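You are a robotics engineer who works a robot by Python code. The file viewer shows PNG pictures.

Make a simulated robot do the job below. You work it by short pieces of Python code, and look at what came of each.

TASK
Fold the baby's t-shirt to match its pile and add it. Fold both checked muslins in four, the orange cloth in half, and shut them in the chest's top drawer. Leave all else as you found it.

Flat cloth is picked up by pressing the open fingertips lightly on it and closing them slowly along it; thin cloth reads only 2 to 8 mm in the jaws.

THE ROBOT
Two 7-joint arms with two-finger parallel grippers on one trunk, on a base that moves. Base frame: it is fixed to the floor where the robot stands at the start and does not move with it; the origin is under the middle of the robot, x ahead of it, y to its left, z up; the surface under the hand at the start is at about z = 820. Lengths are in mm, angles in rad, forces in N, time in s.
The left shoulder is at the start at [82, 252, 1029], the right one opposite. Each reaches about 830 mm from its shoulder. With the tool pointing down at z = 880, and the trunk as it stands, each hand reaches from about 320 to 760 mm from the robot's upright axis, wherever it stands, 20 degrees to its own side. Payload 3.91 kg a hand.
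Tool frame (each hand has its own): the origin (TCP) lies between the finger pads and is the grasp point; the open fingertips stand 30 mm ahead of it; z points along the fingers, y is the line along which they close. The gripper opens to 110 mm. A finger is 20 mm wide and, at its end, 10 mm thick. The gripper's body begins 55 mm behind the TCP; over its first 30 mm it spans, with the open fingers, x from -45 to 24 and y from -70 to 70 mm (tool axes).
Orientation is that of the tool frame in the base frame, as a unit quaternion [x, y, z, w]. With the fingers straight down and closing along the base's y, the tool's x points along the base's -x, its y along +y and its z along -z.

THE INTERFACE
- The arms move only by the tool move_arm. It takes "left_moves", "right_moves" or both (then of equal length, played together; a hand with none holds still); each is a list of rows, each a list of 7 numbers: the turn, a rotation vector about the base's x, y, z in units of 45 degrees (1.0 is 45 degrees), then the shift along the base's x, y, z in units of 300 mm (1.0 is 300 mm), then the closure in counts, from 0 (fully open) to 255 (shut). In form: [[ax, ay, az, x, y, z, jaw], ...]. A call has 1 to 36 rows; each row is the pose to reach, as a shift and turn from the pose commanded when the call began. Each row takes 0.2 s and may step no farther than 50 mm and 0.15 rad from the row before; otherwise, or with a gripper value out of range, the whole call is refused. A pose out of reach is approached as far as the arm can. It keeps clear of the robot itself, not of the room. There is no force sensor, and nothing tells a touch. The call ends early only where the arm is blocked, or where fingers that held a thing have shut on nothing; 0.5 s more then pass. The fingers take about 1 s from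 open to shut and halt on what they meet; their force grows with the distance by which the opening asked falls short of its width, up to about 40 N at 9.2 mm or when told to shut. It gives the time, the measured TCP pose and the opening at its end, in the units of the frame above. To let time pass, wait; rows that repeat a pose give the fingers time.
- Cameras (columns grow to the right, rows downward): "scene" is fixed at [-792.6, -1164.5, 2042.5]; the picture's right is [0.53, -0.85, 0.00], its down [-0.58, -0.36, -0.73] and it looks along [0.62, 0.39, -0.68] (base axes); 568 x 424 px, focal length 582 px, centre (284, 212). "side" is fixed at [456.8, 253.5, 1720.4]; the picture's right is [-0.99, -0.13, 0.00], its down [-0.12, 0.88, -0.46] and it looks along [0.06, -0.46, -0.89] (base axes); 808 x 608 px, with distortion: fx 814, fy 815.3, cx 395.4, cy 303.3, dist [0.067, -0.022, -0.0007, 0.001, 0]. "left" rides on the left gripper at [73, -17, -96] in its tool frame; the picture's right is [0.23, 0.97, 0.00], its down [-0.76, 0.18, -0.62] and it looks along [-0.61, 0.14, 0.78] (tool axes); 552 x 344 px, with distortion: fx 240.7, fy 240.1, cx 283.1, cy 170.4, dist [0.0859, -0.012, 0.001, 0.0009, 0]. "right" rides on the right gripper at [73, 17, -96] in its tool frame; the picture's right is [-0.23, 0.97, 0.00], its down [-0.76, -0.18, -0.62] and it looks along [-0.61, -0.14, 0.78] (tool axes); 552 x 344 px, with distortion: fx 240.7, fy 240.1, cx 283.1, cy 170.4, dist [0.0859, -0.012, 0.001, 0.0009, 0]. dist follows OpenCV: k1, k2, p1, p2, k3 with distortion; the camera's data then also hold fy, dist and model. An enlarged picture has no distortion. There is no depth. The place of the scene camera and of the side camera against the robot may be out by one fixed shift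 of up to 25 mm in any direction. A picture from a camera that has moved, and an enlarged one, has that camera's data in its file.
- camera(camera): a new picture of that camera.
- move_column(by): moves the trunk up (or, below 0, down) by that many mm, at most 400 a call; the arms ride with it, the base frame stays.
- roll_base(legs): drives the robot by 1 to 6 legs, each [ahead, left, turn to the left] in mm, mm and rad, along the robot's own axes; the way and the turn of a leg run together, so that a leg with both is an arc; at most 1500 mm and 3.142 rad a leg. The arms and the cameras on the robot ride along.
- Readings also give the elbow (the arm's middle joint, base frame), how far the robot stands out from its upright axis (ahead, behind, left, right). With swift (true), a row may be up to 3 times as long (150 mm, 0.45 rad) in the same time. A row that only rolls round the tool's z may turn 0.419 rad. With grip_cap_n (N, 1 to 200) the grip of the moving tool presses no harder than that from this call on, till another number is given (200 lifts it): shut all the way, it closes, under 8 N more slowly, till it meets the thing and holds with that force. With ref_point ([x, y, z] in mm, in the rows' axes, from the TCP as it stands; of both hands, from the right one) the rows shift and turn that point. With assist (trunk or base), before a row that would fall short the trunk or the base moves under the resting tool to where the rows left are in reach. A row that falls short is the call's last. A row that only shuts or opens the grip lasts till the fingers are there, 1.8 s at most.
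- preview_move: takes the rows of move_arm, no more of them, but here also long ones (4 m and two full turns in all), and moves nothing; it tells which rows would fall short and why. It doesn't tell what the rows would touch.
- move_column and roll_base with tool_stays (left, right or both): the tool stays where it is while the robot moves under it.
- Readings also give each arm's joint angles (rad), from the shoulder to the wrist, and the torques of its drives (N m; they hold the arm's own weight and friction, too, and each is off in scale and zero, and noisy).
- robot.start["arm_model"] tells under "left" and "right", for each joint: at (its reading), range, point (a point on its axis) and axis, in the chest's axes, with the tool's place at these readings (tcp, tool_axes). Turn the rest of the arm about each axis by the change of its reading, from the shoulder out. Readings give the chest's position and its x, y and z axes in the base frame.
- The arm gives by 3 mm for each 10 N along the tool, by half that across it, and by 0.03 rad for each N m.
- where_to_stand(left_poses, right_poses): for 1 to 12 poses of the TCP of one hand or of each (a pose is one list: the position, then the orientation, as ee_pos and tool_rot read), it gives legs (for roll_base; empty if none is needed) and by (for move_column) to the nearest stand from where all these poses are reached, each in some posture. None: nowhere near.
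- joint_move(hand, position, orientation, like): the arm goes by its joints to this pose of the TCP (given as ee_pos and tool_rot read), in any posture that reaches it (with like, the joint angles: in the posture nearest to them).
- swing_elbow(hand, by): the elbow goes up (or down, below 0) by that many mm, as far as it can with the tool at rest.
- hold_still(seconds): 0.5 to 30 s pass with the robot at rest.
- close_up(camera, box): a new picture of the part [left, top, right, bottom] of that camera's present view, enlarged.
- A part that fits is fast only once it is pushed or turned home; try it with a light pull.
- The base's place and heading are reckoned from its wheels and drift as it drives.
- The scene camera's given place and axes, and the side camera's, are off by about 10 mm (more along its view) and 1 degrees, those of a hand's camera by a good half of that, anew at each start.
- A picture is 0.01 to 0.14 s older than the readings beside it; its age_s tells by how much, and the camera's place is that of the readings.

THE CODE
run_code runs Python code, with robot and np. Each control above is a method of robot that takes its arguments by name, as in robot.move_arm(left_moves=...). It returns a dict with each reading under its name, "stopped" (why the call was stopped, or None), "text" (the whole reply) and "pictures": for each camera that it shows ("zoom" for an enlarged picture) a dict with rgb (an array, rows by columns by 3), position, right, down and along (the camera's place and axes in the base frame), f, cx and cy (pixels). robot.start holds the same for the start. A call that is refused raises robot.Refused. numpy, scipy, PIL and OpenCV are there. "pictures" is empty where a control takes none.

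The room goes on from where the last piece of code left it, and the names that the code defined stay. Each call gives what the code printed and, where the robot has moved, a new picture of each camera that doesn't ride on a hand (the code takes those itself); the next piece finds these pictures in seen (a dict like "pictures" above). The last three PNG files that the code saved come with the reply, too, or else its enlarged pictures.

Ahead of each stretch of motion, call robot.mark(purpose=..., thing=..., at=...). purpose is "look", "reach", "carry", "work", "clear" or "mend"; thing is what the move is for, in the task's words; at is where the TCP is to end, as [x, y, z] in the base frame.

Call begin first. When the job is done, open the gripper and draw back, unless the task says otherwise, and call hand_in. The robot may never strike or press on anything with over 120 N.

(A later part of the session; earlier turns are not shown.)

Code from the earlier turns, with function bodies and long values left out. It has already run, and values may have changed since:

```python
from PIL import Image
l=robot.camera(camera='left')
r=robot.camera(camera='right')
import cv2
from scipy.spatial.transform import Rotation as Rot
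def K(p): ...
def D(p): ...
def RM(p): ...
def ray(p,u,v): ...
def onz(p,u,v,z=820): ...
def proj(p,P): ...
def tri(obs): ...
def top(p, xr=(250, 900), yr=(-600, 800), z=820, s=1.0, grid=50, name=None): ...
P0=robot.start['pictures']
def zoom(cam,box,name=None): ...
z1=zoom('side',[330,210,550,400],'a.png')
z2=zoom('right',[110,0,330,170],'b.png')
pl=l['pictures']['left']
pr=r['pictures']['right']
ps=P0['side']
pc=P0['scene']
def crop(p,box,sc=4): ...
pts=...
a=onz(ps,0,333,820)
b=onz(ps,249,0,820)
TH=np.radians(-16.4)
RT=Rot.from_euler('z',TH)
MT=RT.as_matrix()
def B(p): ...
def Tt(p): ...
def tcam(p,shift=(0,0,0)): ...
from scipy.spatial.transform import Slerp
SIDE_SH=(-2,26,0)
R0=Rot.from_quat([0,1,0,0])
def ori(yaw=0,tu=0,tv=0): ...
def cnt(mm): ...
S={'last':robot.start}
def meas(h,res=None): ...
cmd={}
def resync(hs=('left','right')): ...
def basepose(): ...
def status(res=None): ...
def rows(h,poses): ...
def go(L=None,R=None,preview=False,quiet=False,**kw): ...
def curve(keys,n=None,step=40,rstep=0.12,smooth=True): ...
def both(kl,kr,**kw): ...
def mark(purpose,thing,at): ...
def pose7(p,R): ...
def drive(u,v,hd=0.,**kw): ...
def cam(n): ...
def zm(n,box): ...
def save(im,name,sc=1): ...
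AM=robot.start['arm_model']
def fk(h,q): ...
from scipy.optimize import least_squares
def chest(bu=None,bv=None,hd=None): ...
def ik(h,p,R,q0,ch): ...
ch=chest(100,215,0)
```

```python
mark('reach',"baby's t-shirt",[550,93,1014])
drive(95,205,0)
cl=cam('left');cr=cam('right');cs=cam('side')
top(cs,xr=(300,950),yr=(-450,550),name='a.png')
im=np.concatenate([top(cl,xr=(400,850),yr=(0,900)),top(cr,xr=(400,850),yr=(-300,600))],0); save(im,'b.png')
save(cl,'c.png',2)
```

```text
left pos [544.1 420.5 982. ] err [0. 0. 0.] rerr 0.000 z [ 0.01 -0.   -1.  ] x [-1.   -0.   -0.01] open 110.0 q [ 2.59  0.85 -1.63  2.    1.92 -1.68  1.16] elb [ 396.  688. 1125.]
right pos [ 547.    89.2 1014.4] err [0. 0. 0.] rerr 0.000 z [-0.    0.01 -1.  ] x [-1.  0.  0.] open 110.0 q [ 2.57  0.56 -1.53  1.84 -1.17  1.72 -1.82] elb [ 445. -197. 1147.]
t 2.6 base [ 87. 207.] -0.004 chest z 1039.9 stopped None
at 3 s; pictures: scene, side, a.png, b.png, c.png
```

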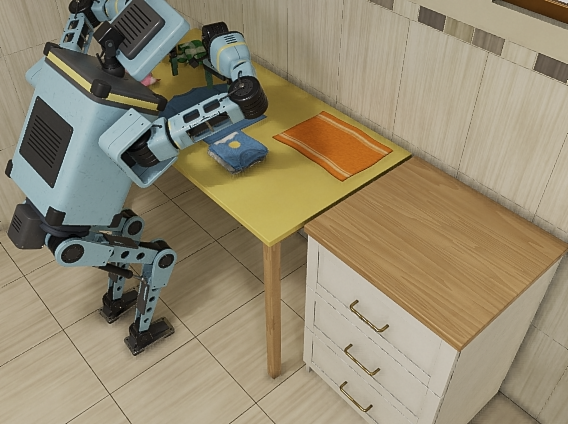

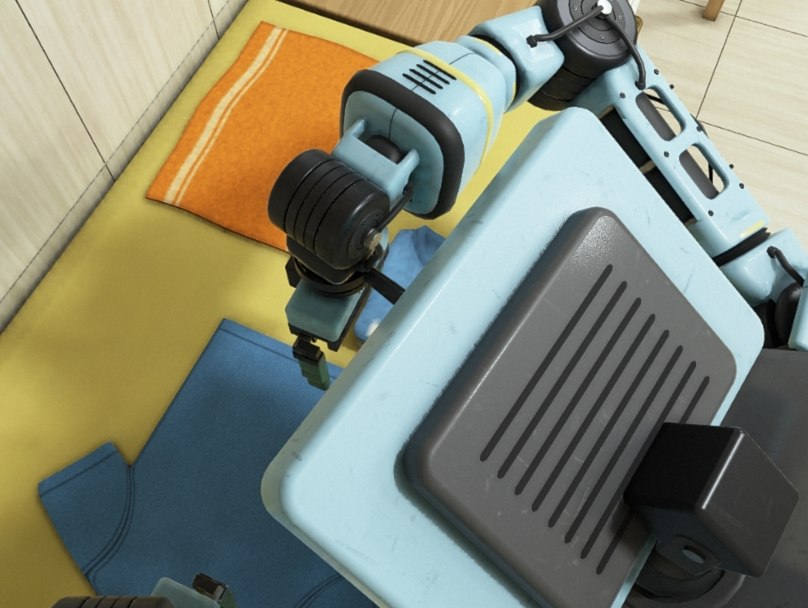

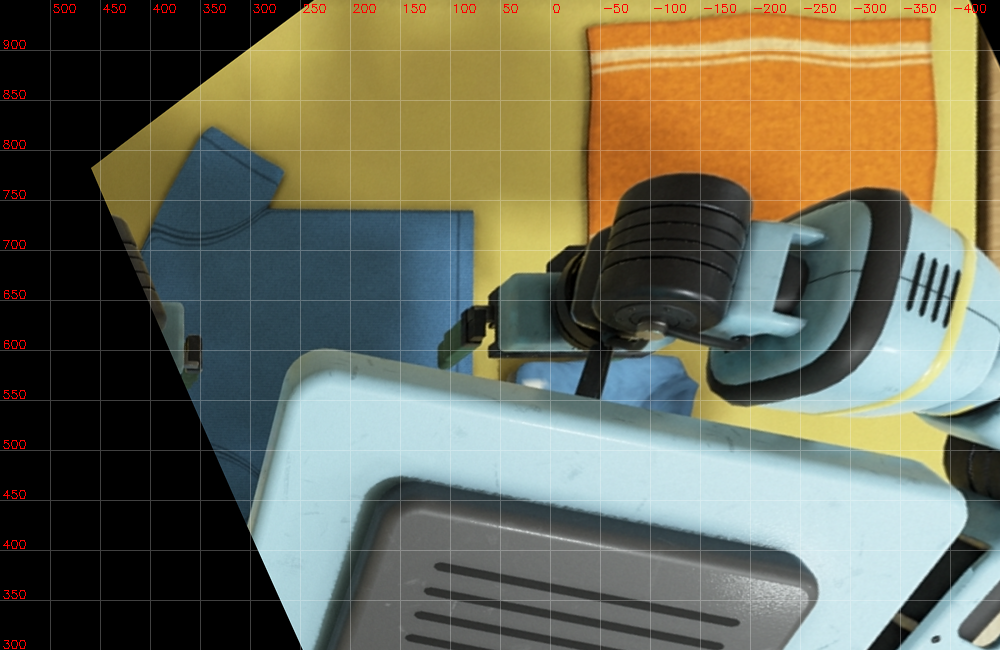

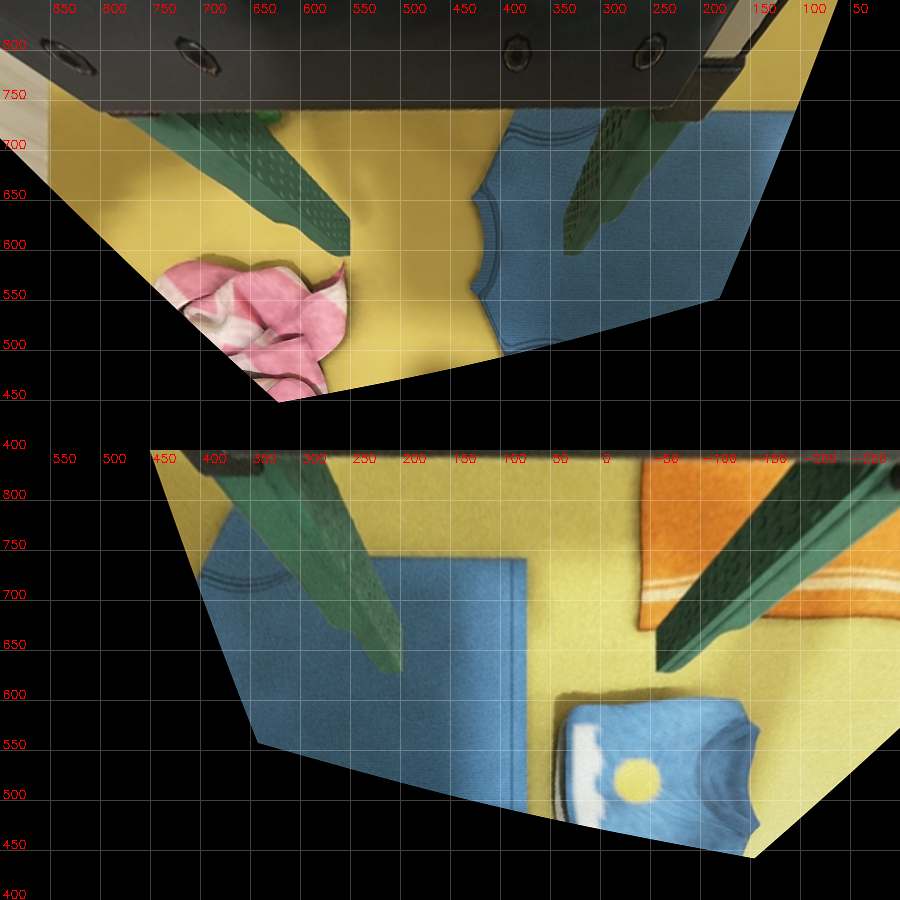

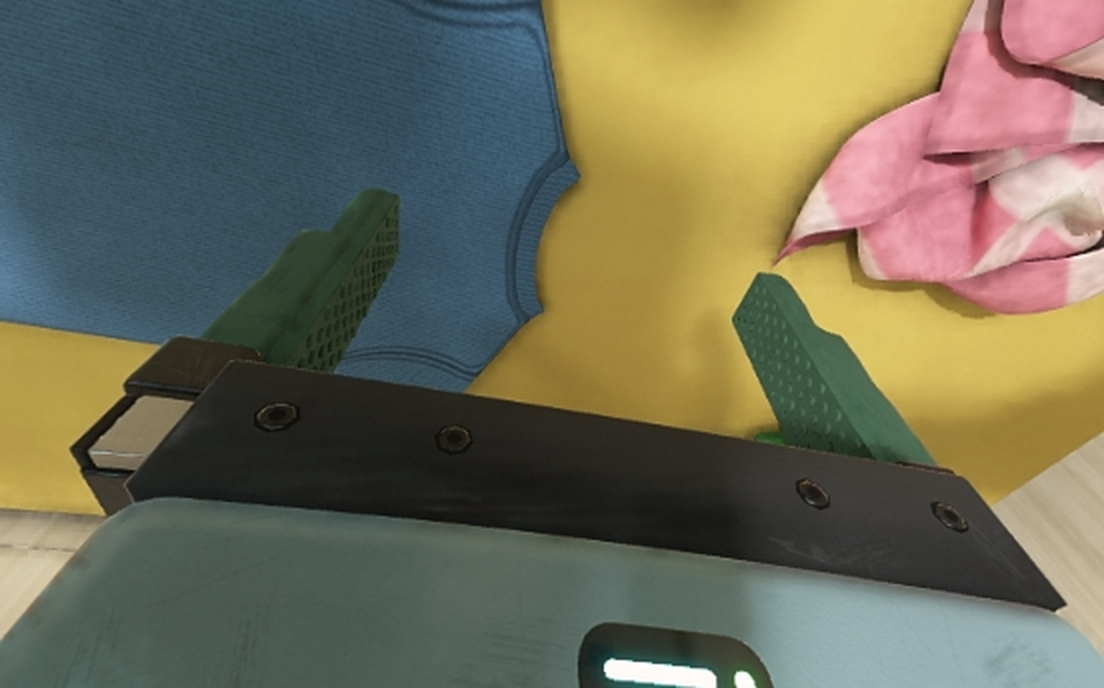

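```python
mark('reach',"baby's t-shirt",[422,310,875])
L,R=both([cmd['left'],([440,330,915],ori(-50),45),([422,310,875],ori(-60),32)],[cmd['right'],([490,95,915],ori(-78),45),([483,95,875],ori(-90),32)])
go(L,R,preview=True)
go(L,R)
cl=cam('left');cr=cam('right')
save(cl,'a.png',2);save(cr,'b.png',2)
im=np.concatenate([top(cl,xr=(340,540),yr=(210,410),z=822,s=3,grid=20),top(cr,xr=(400,600),yr=(0,200),z=822,s=3,grid=20)],1); save(im,'c.png')
```

```text
every row is in reach
left pos [421.9 309.5 874.9] err [-0.1 -0.5 -0.1] rerr 0.002 z [ 0.  0. -1.] x [-0.5   0.87  0.  ] open 32.0 q [ 2.37  0.58 -1.63  2.39  1.73 -1.49  0.76] elb [ 464.  614. 1087.]
right pos [482.7  95.1 874.7] err [-0.3  0.1 -0.3] rerr 0.005 z [-0. -0. -1.] x [-0.  1. -0.] open 32.0 q [ 2.56  0.57 -1.86  2.2  -1.34  1.33 -0.02] elb [ 448. -203. 1133.]
t 5.9 base [ 87. 207.] -0.004 chest z 1040.2 stopped None
at 6 s; pictures: scene, side, a.png, b.png, c.png
```

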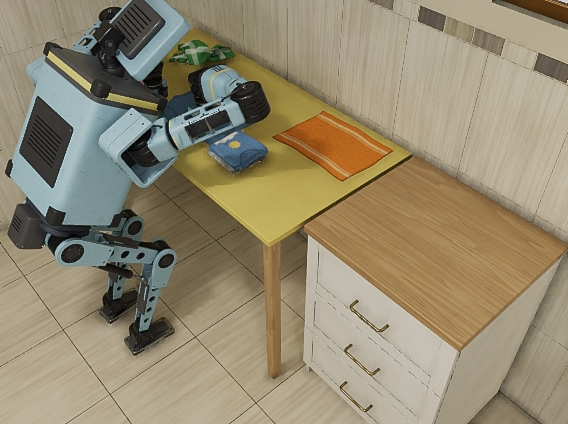

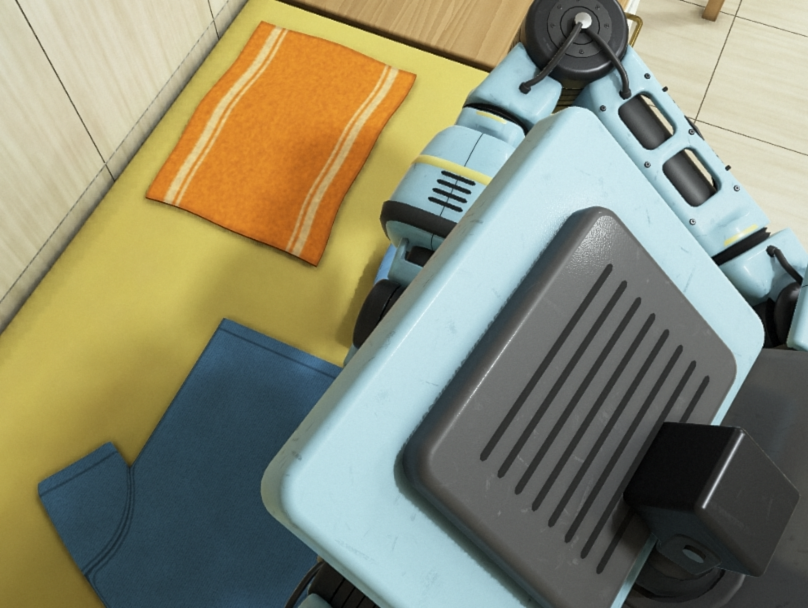

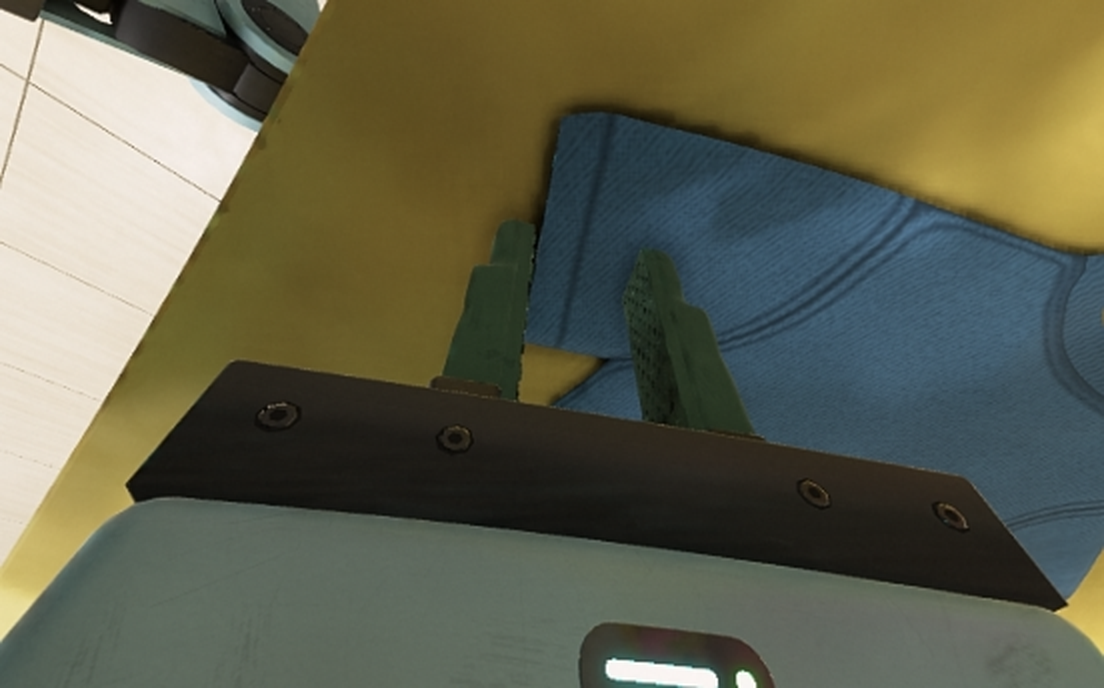

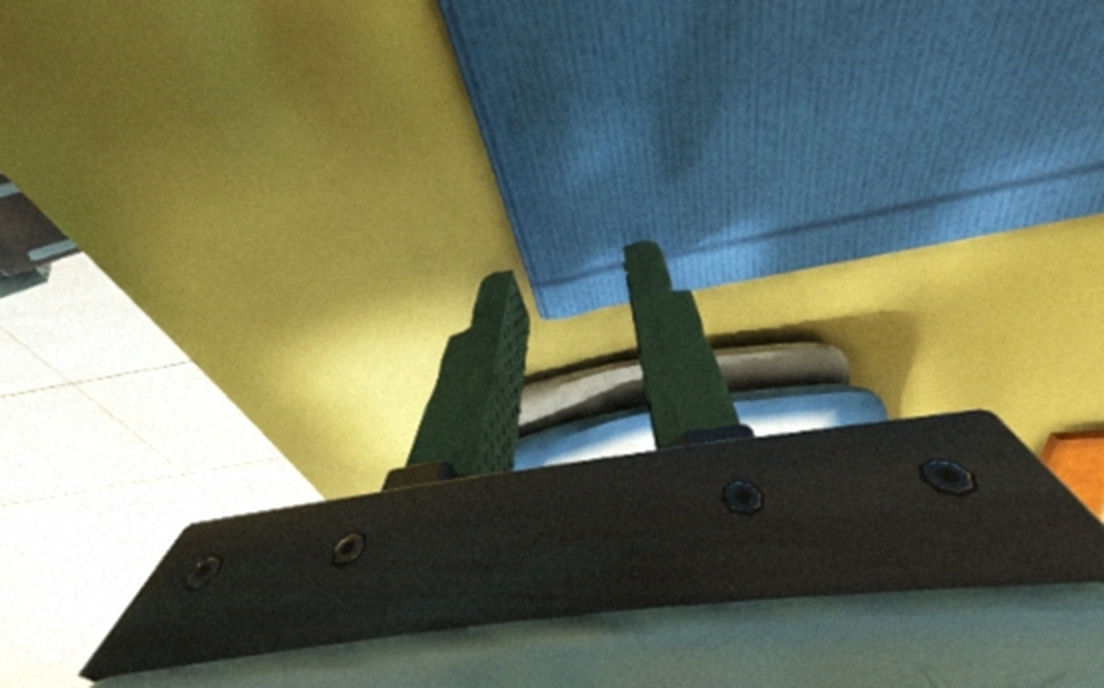

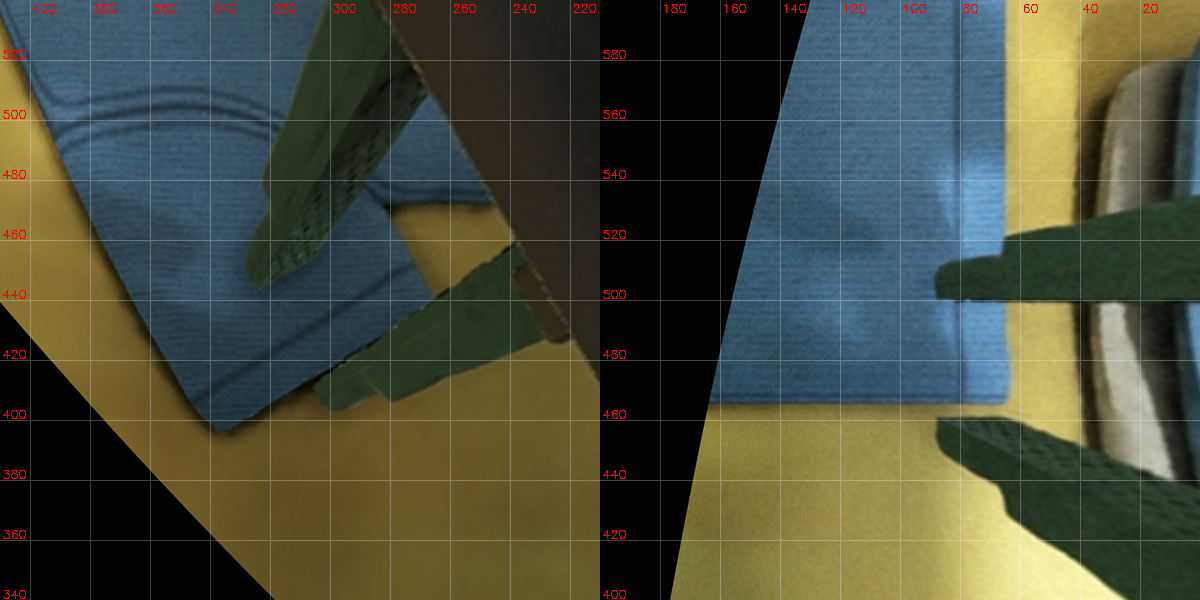

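```python
def toolpt(h,x,y,z):
    p,R=meas(h); return p+R.apply([x,y,z])
for h,c in(('left',cl),('right',cr)):
    print(h,[(proj(c,toolpt(h,x,y,30))[0]*2).round().tolist() for x in(10,-10) for y in(-16,16)])
print(tri([(tcam(pr),337.2,64.8),(cr,538/2,318/2)]))
print(tri([(tcam(pl),569/2,170/2),(cl,561/2,113/2)]))
print(tri([(tcam(pl),404/2,235/2),(cl,608/2,359/2)]))
a=zm('left',[220,80,360,200]);b=zm('right',[220,100,360,200])
def drawtips(h,c,op):
    im=c['rgb'].copy()
    for x in(10,-10):
        for y in(-op/2,op/2):
            u,v=proj(c,toolpt(h,x,y,30))[0]; cv2.circle(im,(int(round(u)),int(round(v))),2,(255,0,0),-1)
    return im
save(np.concatenate([drawtips('left',a,32),drawtips('right',b,32)],0),'a.png',1.5)
```

```text
left [[518.0, 230.0], [626.0, 253.0], [507.0, 289.0], [607.0, 308.0]]
right [[505.0, 255.0], [614.0, 232.0], [524.0, 310.0], [624.0, 290.0]]
(array([467.36476182,  75.57375671, 836.50098465]), [0.8158662649224524, 0.8158662649225037])
(array([389.58219775, 339.86255424, 830.63155007]), [4.493456827644497, 4.493456827644317])
(array([473.10385542, 279.42916254, 816.90075888]), [1.7587627948452282, 1.7587627948451998])
at 6 s; pictures: a.png
```

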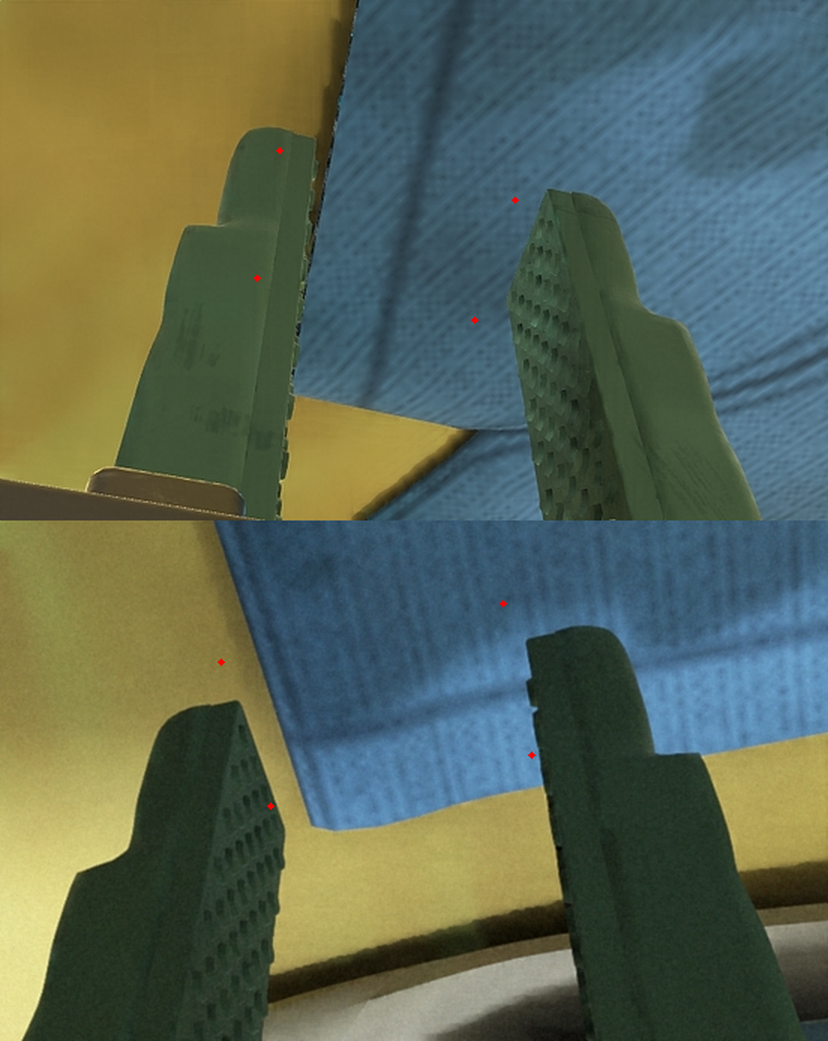

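```python
def camtool(c,h,res):
    p,R=meas(h,res); q=dict(c)
    q['position']=R.inv().apply(c['position']-p)
    for k in('right','down','along'): q[k]=R.inv().apply(c[k])
    return q
def adj(q,x):
    q=dict(q); q['position']=q['position']+x[:3]; Rr=Rot.from_rotvec(x[3:])
    for k in('right','down','along'): q[k]=Rr.apply(q[k])
    return q
obs={'left':[(camtool(a,'left',S['last']),[((10,-16,30),(314/1.5,138/1.5)),((10,16,30),(549/1.5,189/1.5)),((-10,16,30),(509/1.5,305/1.5))]),
             (camtool(tcam(pl),'left',robot.start),[((10,55,30),(380,136.5)),((-10,55,30),(366.5,159.5)),((10,-55,30),(199,97.5))])],
     'right':[(camtool(b,'right',S['last']),[((10,-16,30),(239/1.5,180.5/1.5)),((-10,-16,30),(285/1.5,309.5/1.5)),((10,16,30),(527/1.5,118.5/1.5))]),
             (camtool(tcam(pr),'right',robot.start),[((10,-55,30),(196.5,148)),((-10,-55,30),(209,170.5)),((10,55,30),(382,108.5)),((-10,55,30),(382.5,136.5))])]}
HC={}
for h in obs:
    def f(x):
        r_=[]
        for q,pp in obs[h]:
            qq=adj(q,x)
            for P,uv in pp: r_+=list((proj(qq,P)[0]-uv)/q['f']*240/0.7)
        return np.r_[r_,x[:3]/3.5,x[3:]/0.007]
    s=least_squares(f,np.zeros(6),x_scale=[1,1,1,.01,.01,.01]); HC[h]=s.x; print(h,s.x[:3].round(1),np.degrees(s.x[3:]).round(2),s.fun.round(1))
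def fixcam(c,h,res=None):
    p,R=meas(h,res); q=adj(camtool(c,h,res),HC[h]); q['position']=p+R.apply(q['position'])
    for k in('right','down','along'): q[k]=R.apply(q[k])
    return q
def cam(n):
    c=tcam(robot.camera(camera=n)['pictures'][n],SIDE_SH if n=='side' else (0,0,0))
    return fixcam(c,n) if n in HC else c
def zm(n,box):
    c=tcam(robot.close_up(camera=n,box=[int(b) for b in box])['pictures']['zoom'],SIDE_SH if n=='side' else (0,0,0))
    return fixcam(c,n) if n in HC else c
cl=cam('left');cr=cam('right'); pl0=fixcam(tcam(pl),'left',robot.start); pr0=fixcam(tcam(pr),'right',robot.start)
print(tri([(pr0,337.2,64.8),(cr,538/2,318/2)]))
print(tri([(pl0,569/2,170/2),(cl,561/2,113/2)]))
print(tri([(pl0,404/2,235/2),(cl,608/2,359/2)]))
for z in(822,826,830): print(z,onz(cr,269,159,z).round(),onz(pr0,337.2,64.8,z).round(),onz(cl,280.5,56.5,z).round(),onz(pl0,284.5,85,z).round(),onz(cl,262,172,z).round(),onz(cl,304,179.5,z).round(),onz(pl0,202,117.5,z).round())
```

```text
left [ 0.5 -5.5 -5. ] [-0.52 -0.17 -0.  ] [ 0.1  0.5 -2.7 -0.6 -3.4 -0.4  2.6 -1.2  1.1  2.   1.7 -0.2  0.1 -1.6
 -1.4 -1.3 -0.4 -0. ]
right [ 4.4 -1.1  0.9] [ 0.01 -0.17  0.28] [ 1.1 -1.6  1.7  0.9 -1.6 -0.8 -1.2 -1.3  0.8  1.8  0.6 -1.5 -1.4  2.8
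  1.3 -0.3  0.3  0.  -0.4  0.7]
(array([465.17801133,  74.96684284, 829.6992417 ]), [0.18113431754675735, 0.18113431754692205])
(array([387.65022051, 337.18115458, 838.59376076]), [2.0457973243062297, 2.0457973243060166])
(array([472.41153146, 276.35340146, 821.53546397]), [0.0050890279723294135, 0.00508902797237854])
822 [463.  70. 822.] [467.  77. 822.] [392. 333. 822.] [391. 341. 822.] [441. 259. 822.] [472. 277. 822.] [472. 276. 822.]
826 [464.  72. 826.] [466.  76. 826.] [392. 334. 826.] [390. 340. 826.] [439. 261. 826.] [469. 279. 826.] [470. 277. 826.]
830 [465.  75. 830.] [465.  75. 830.] [391. 335. 830.] [388. 339. 830.] [437. 264. 830.] [467. 281. 830.] [467. 277. 830.]
at 6 s; pictures: none, as the robot has not moved
```

```python
mark('reach',"baby's t-shirt",[425,305,850])
t0={h:np.array(S['last'][h+'_joint torques']) for h in('left','right')}
L=[([424,306,862],ori(-59),32),([425,305,855],ori(-59),32),([425,305,852],ori(-59),32),([425,305,850],ori(-59),32)]
R=[([479,92,862],ori(-90),32),([478,91,855],ori(-90),32),([478,91,852],ori(-90),32),([478,91,850],ori(-90),32)]
go(L,R)
for h in t0: print(h,t0[h],S['last'][h+'_joint torques'])
def tips(name='a.png'):
    a=zm('left',[200,60,380,200]);b=zm('right',[200,80,380,220])
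    save(np.concatenate([a['rgb'],b['rgb']],1),name); return a,b
tips()
```

```text
left pos [424.7 304.7 853.7] err [-0.3 -0.3  3.7] rerr 0.009 z [ 0.01  0.   -1.  ] x [-0.52  0.86 -0.  ] open 32.0 q [ 2.35  0.56 -1.68  2.38  1.66 -1.46  0.79] elb [ 468.  608. 1076.]
right pos [477.9  91.1 852.9] err [-0.1  0.1  2.9] rerr 0.005 z [ 0. -0. -1.] x [-0.  1. -0.] open 32.0 q [ 2.52  0.58 -1.88  2.23 -1.4   1.31  0.  ] elb [ 450. -206. 1119.]
t 6.9 base [ 87. 207.] -0.004 chest z 1036.9 stopped None
left [11.57 -1.06  5.07 -0.85 -0.37 -0.07  0.29] [9.91, -2.2, 3.2, -0.63, -0.4, 0.15, 0.21]
right [14.42 -0.13  9.1  -0.05  0.23  0.31  0.05] [11.69, -1.33, 7.03, 0.7, 0.04, 0.2, 0.15]
at 7 s; pictures: scene, side, a.png
```

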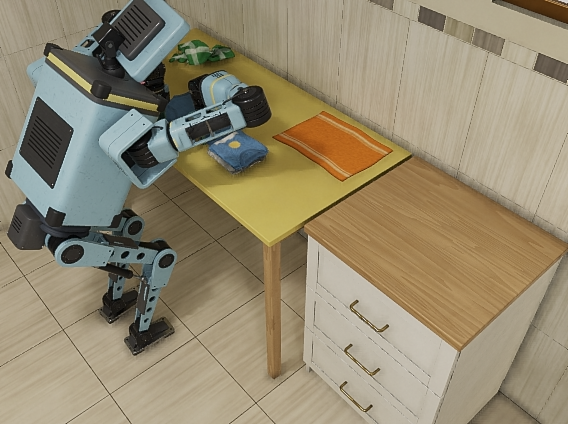

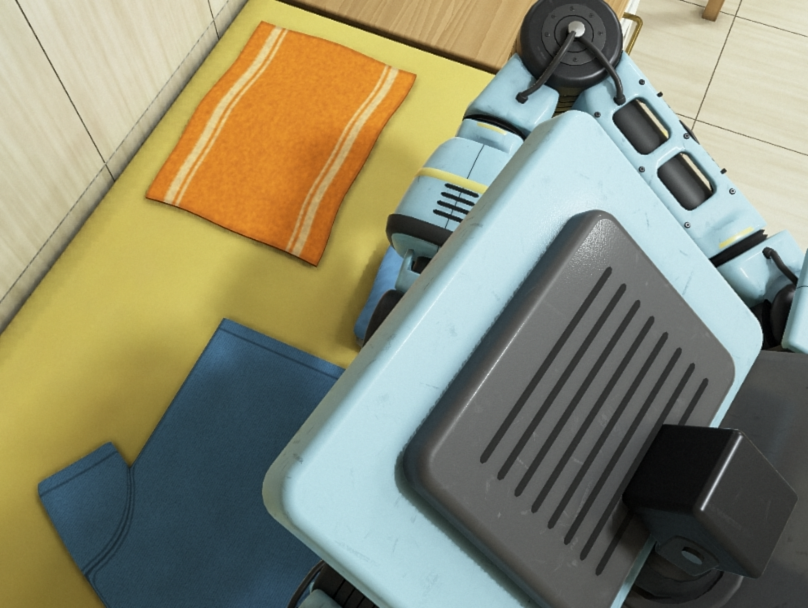

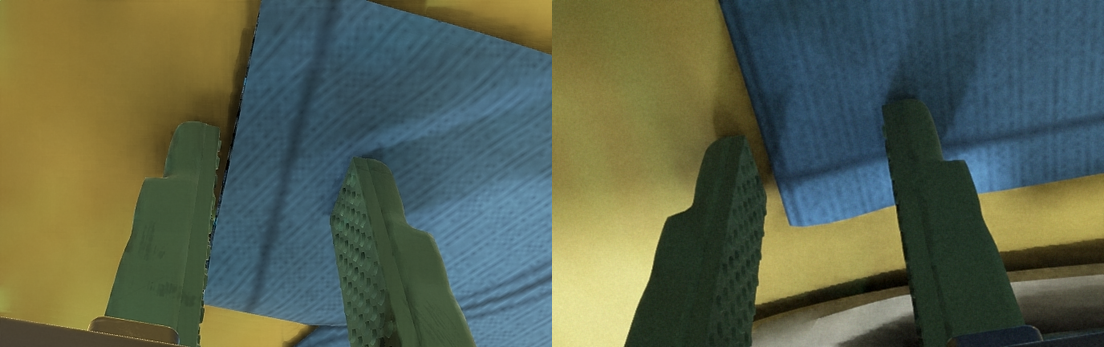

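```python
def pinch(h,d,ops=(27,22,17,13,0,0),z=None,keep=1.0,final=6):
    """close while the finger on side d (unit, horizontal) stays in place"""
    p,R,j=cmd[h]; out=[]; d=np.r_[np.array(d,float)[:2],0]
    for o in ops:
        q=p+keep*d*(j-max(o,final))/2
        if z is not None: q[2]=z
        out.append((q,R,o))
    return out
mark('reach',"baby's t-shirt",[436,312,851])
go(pinch('left',[.857,.515],z=851),pinch('right',[1,0],z=850.5))
tips()
```

```text
left pos [435. 311. 854.] err [-1.1 -0.7  3. ] rerr 0.004 z [-0. -0. -1.] x [-0.51  0.86 -0.  ] open 5.0 q [ 2.34  0.59 -1.68  2.36  1.66 -1.46  0.73] elb [ 464.  617. 1075.]
right pos [489.7  90.3 853.4] err [-1.3 -0.7  2.9] rerr 0.006 z [-0.  0. -1.] x [-0.01  1.    0.  ] open 4.2 q [ 2.51  0.58 -1.89  2.19 -1.4   1.3  -0.04] elb [ 450. -206. 1119.]
t 8.2 base [ 87. 207.] -0.004 chest z 1040.2 stopped None
at 8 s; pictures: scene, side, a.png
```

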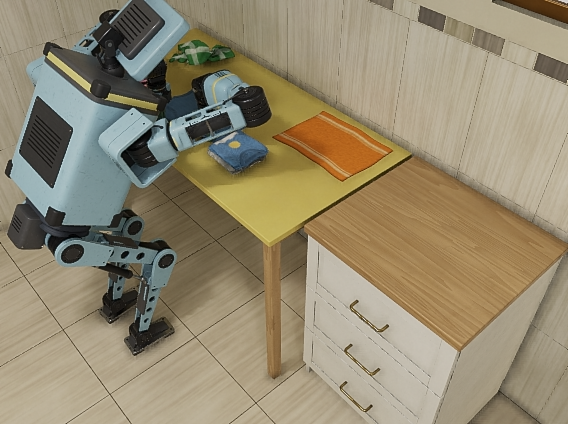

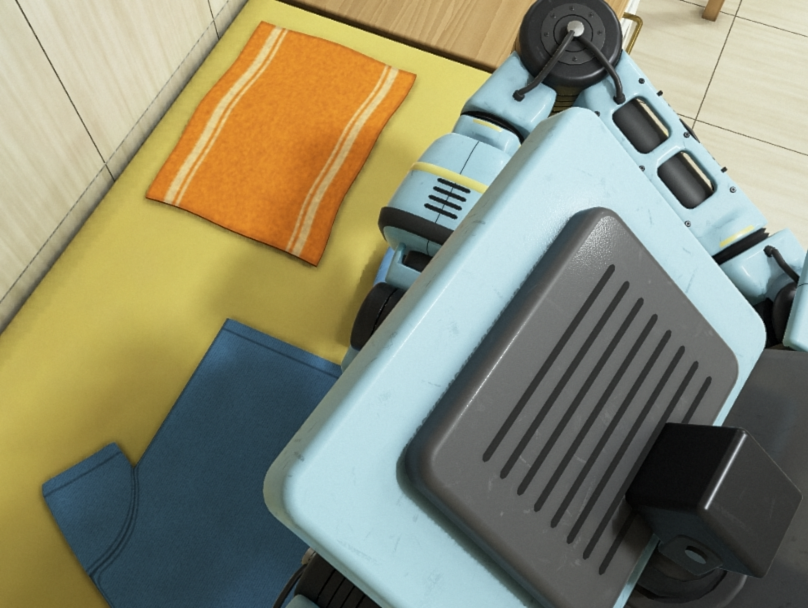

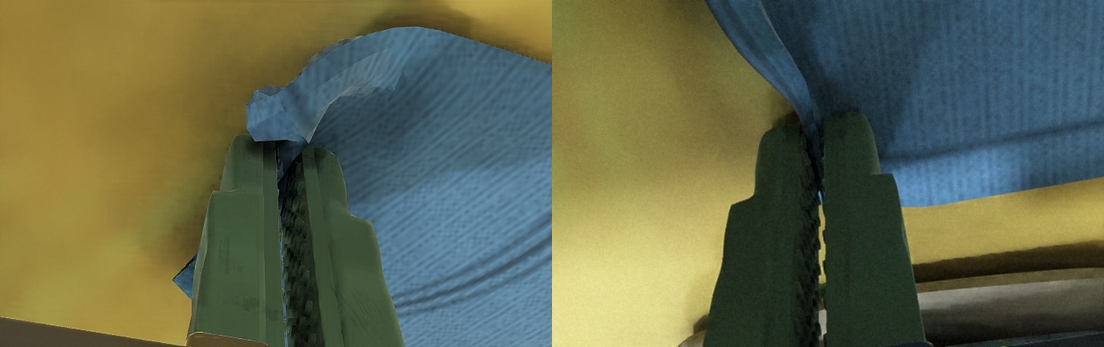

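```python
def tip2tcp(p,R): return np.array(p,float)-R.apply([0,0,30])
def tipof(h): p,R,_=cmd[h]; return p+R.apply([0,0,30])
def arc(p0,p1,H,o0,o1,n,j=0,ease=True):
    """fingertip half-ellipse from p0 to p1, height H; o = (yaw,tu,tv)"""
    p0=np.array(p0,float);p1=np.array(p1,float);out=[]
    for i in range(1,n+1):
        s=i/n; a=np.pi*s; w=(1-np.cos(a))/2
        p=p0+(p1-p0)*w; p[2]+=H*np.sin(a)
        R=ori(*(np.array(o0,float)*(1-s)+np.array(o1,float)*s)); out.append((tip2tcp(p,R),R,j))
    return out
L=arc([435,311,824],[608,311,840],72,(-59,0,0),(-118,-32,0),12)
R=arc([490,91,824],[548,91,840],22,(-90,0,0),(-90,-32,0),12)
go(L,R,preview=True)
mark('work',"baby's t-shirt",L[-1][0])
go(L,R)
cl=cam('left');cr=cam('right');save(cl,'a.png',2);save(cr,'b.png',2)
```

```text
every row is in reach
left pos [623.7 311.4 865.5] err [-0.2  0.4  0.1] rerr 0.004 z [-0.53  0.   -0.85] x [ 0.4   0.88 -0.25] open 4.5 q [ 2.21  0.29 -1.66  1.14  2.07 -1.88 -1.15] elb [ 501.  522. 1041.]
right pos [563.4  91.  865.4] err [-0.5 -0.  -0. ] rerr 0.007 z [-0.53  0.   -0.85] x [-0.    1.    0.01] open 2.5 q [ 2.34  0.41 -1.84  1.49 -0.92  1.68 -0.56] elb [ 484. -155. 1077.]
t 11.2 base [ 87. 207.] -0.004 chest z 1040.9 stopped None
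at 11 s; pictures: scene, side, a.png, b.png
```

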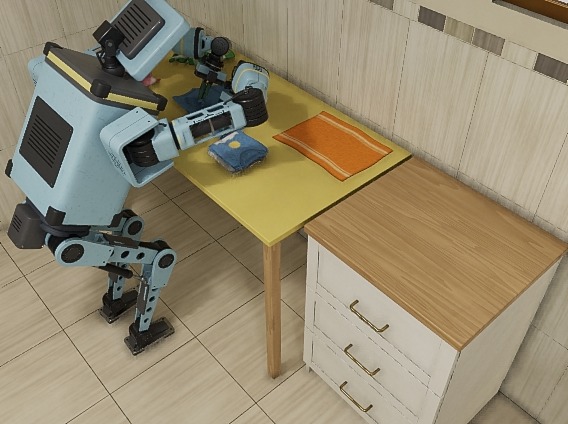

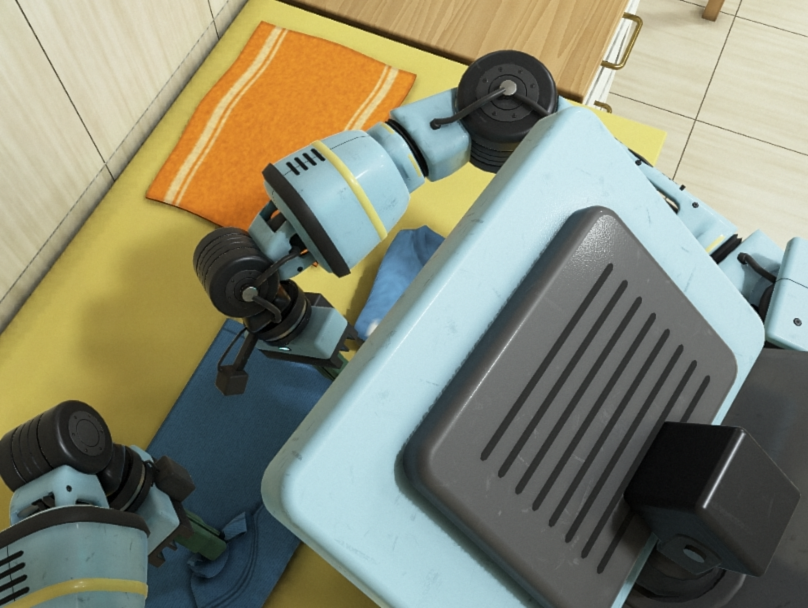

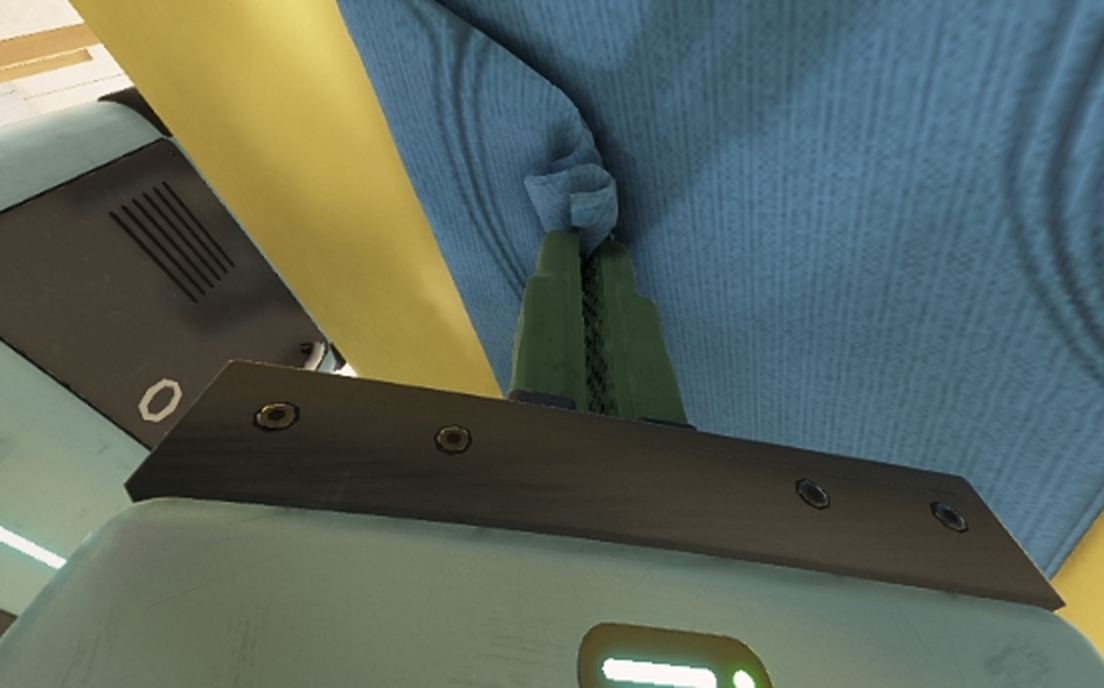

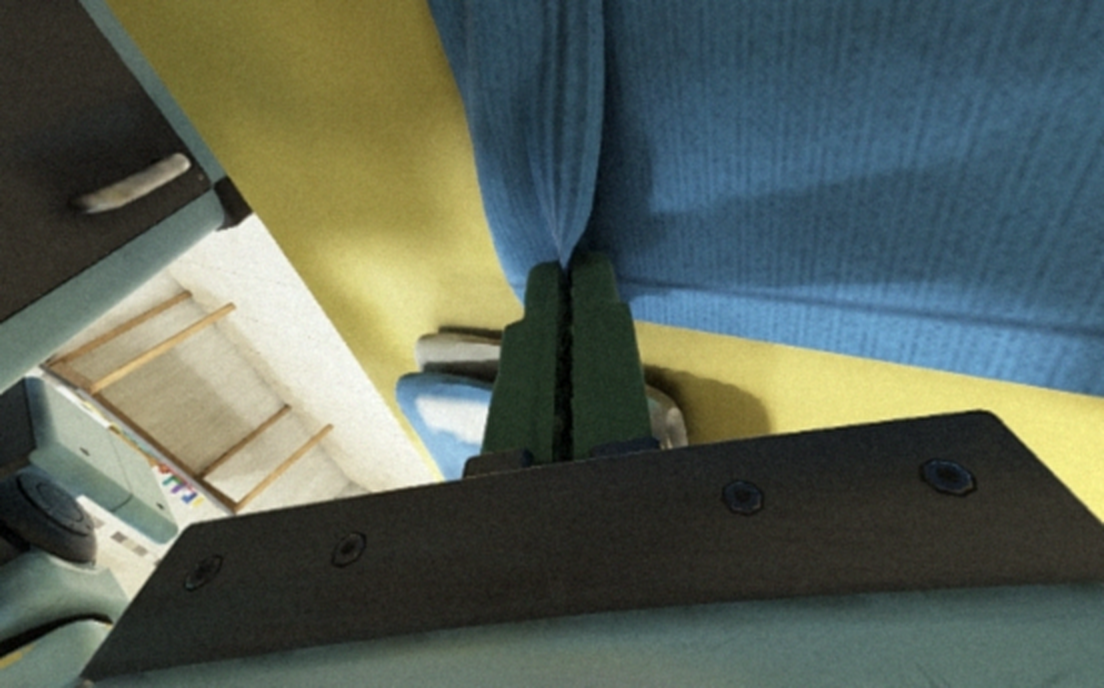

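```python
cs=cam('side')
im=np.concatenate([top(c,xr=(440,840),yr=(30,450),z=828,s=1.4,grid=20) for c in(cl,cr)],1); save(im,'a.png')
top(cs,xr=(440,840),yr=(30,450),z=828,s=2,grid=20,name='b.png')
print([onz(cl,*q,830).round() for q in[(168,0),(250,198)]],[onz(cr,*q,830).round() for q in[(215,0),(245,125)]])
```

```text
[array([541., 388., 830.]), array([525., 214., 830.])] [array([519., 164., 830.]), array([507.,  94., 830.])]
at 11 s; pictures: a.png, b.png
```

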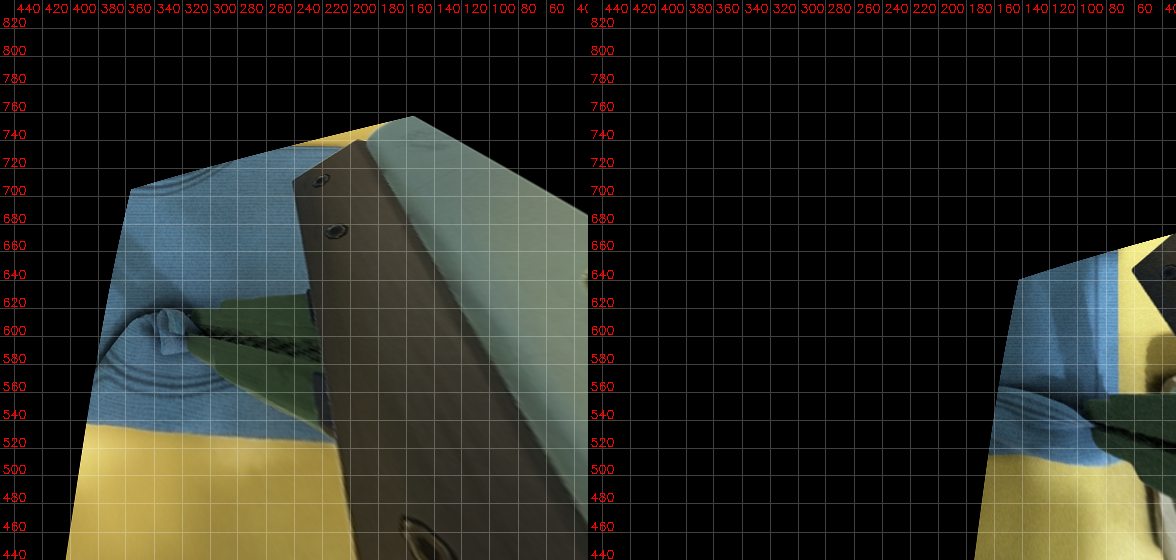

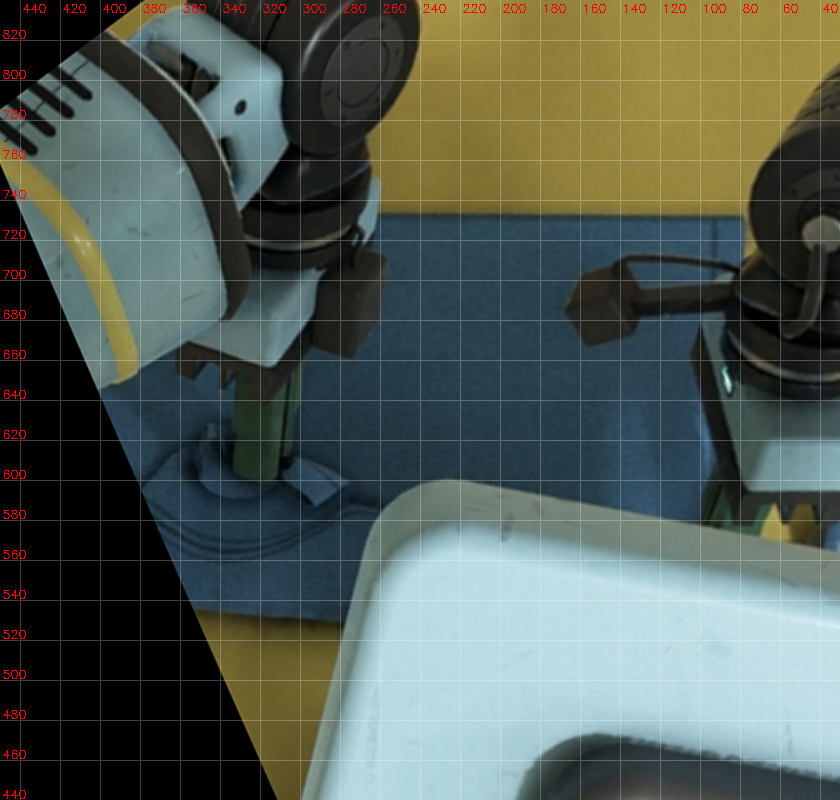

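```python
pL,RL,_=cmd['left'];pR,RR,_=cmd['right']
L=[(pL+[-4,0,4],RL,0),(pL+[-10,0,5],RL,0),(pL+[-16,0,1],RL,0)]
R=[(pR+[10,0,3],RR,0),(pR+[21,0,3],RR,0),(pR+[29,0,-1],RR,0)]
mark('work',"baby's t-shirt",R[-1][0])
go(L,R)
cl=cam('left');cr=cam('right')
im=np.concatenate([top(c,xr=(440,760),yr=(30,450),z=830,s=1.4,grid=20) for c in(cl,cr)],1); save(im,'a.png');tips('b.png')
```

```text
left pos [608.3 311.2 866.6] err [0.4 0.2 0.2] rerr 0.002 z [-0.53  0.   -0.85] x [ 0.4   0.88 -0.25] open 4.5 q [ 2.21  0.33 -1.65  1.24  2.08 -1.86 -1.09] elb [ 498.  535. 1041.]
right pos [592.2  91.  864.2] err [-0.7  0.  -0.2] rerr 0.007 z [-0.53  0.   -0.85] x [-0.    1.    0.01] open 2.5 q [ 2.32  0.36 -1.83  1.34 -0.93  1.74 -0.64] elb [ 490. -137. 1071.]
t 12.3 base [ 87. 207.] -0.004 chest z 1040.8 stopped None
at 12 s; pictures: scene, side, a.png, b.png
```

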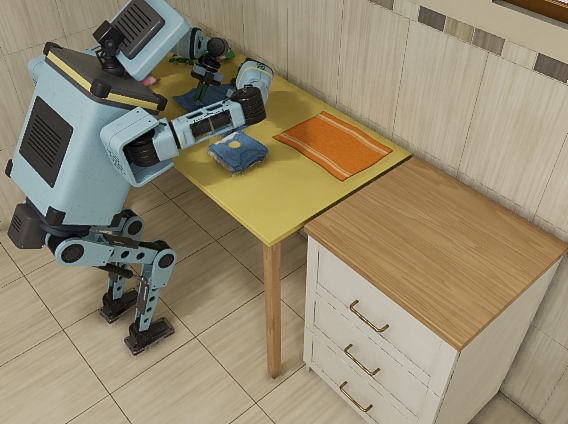

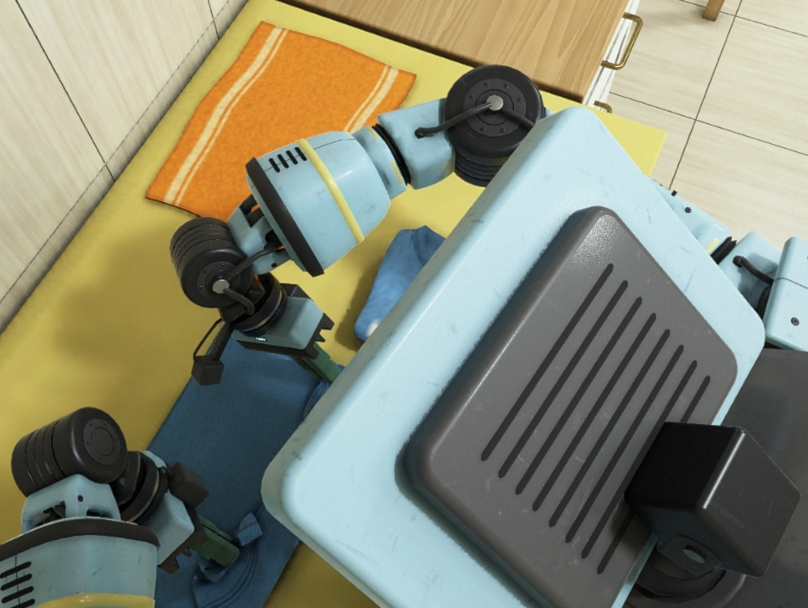

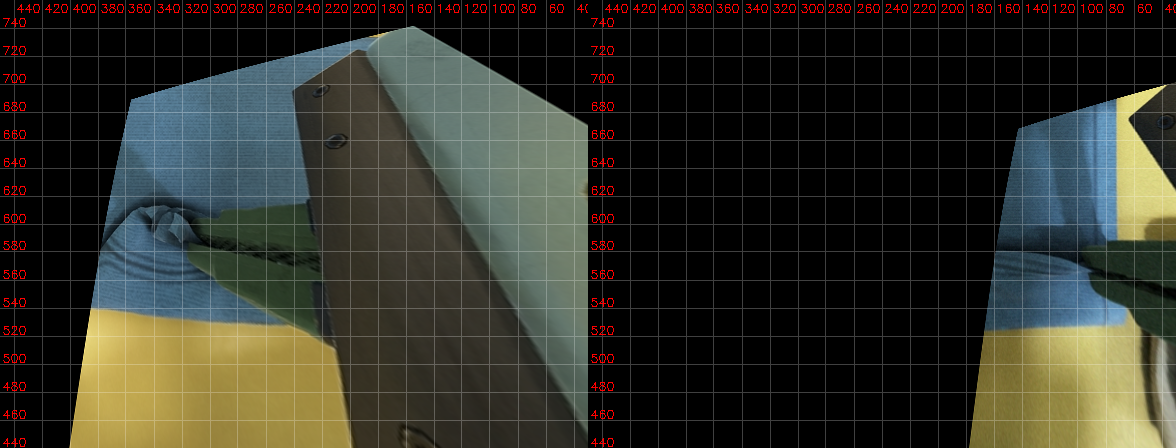

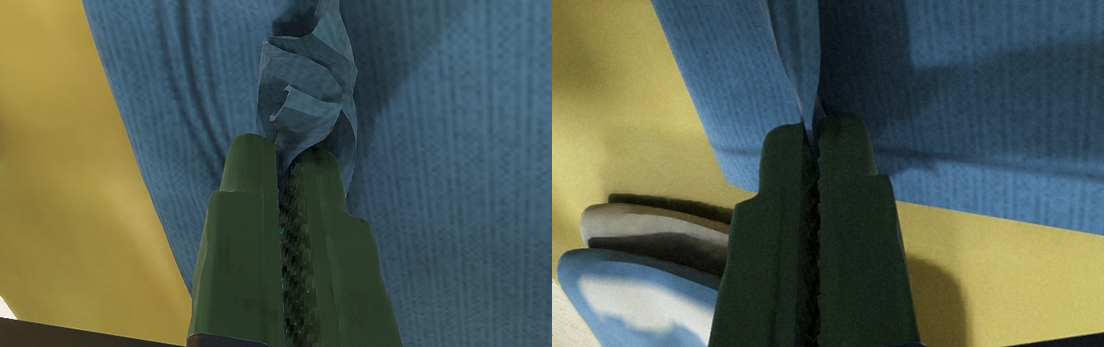

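```python
pL,RL,_=cmd['left'];pR,RR,_=cmd['right']
def opn(p,R,o,side):
    """TCP so that the finger on the tool-y side `side` stays as the jaws open to o"""
    return np.array(p,float)-side*R.apply([0,1,0])*(o-4)/2
print(RL.apply([0,1,0]),RR.apply([0,1,0]))
mark('clear',"baby's t-shirt",[680,310,915])
a=pL+[15,0,0]
L=[(a,RL,0),(opn(a,RL,20,1),RL,20),(opn(a,RL,24,1)+[8,0,2],RL,24),(opn(a,RL,24,1)+[28,0,14],RL,26)]
R=[(pR,RR,0),(opn(pR,RR,20,1),RR,20),(opn(pR,RR,24,1)+[6,0,2],RR,24),(opn(pR,RR,24,1)+[24,0,14],RR,26)]
L2,R2=both([L[-1],([700,310,930],ori(-120,-8),32)],[R[-1],([665,94,930],ori(-90,-8),32)])
go(L+L2,R+R2)
cl=cam('left');cr=cam('right');cs=cam('side')
im=np.concatenate([top(c,xr=(460,860),yr=(30,450),z=828,s=1.4,grid=20) for c in(cl,cr)],1); save(im,'a.png');top(cs,xr=(440,840),yr=(30,450),z=828,s=2,grid=20,name='b.png')
```

```text
[ 0.74878203 -0.46947156 -0.46789094] [ 8.48048096e-01  1.31838984e-16 -5.29919264e-01]
left pos [700.1 309.2 930.5] err [ 0.1 -0.8  0.5] rerr 0.003 z [-0.14 -0.   -0.99] x [ 0.49  0.87 -0.07] open 30.5 q [ 2.4   0.26 -1.71  1.08  1.91 -1.7  -1.27] elb [ 495.  513. 1101.]
right pos [665.5  93.5 930.6] err [ 0.5 -0.5  0.6] rerr 0.005 z [-0.14  0.   -0.99] x [-0.  1.  0.] open 33.0 q [ 2.48  0.34 -1.82  1.3  -1.13  1.61 -0.66] elb [ 481. -132. 1123.]
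t 14.6 base [ 87. 207.] -0.004 chest z 1040.6 stopped None
at 15 s; pictures: scene, side, a.png, b.png
```

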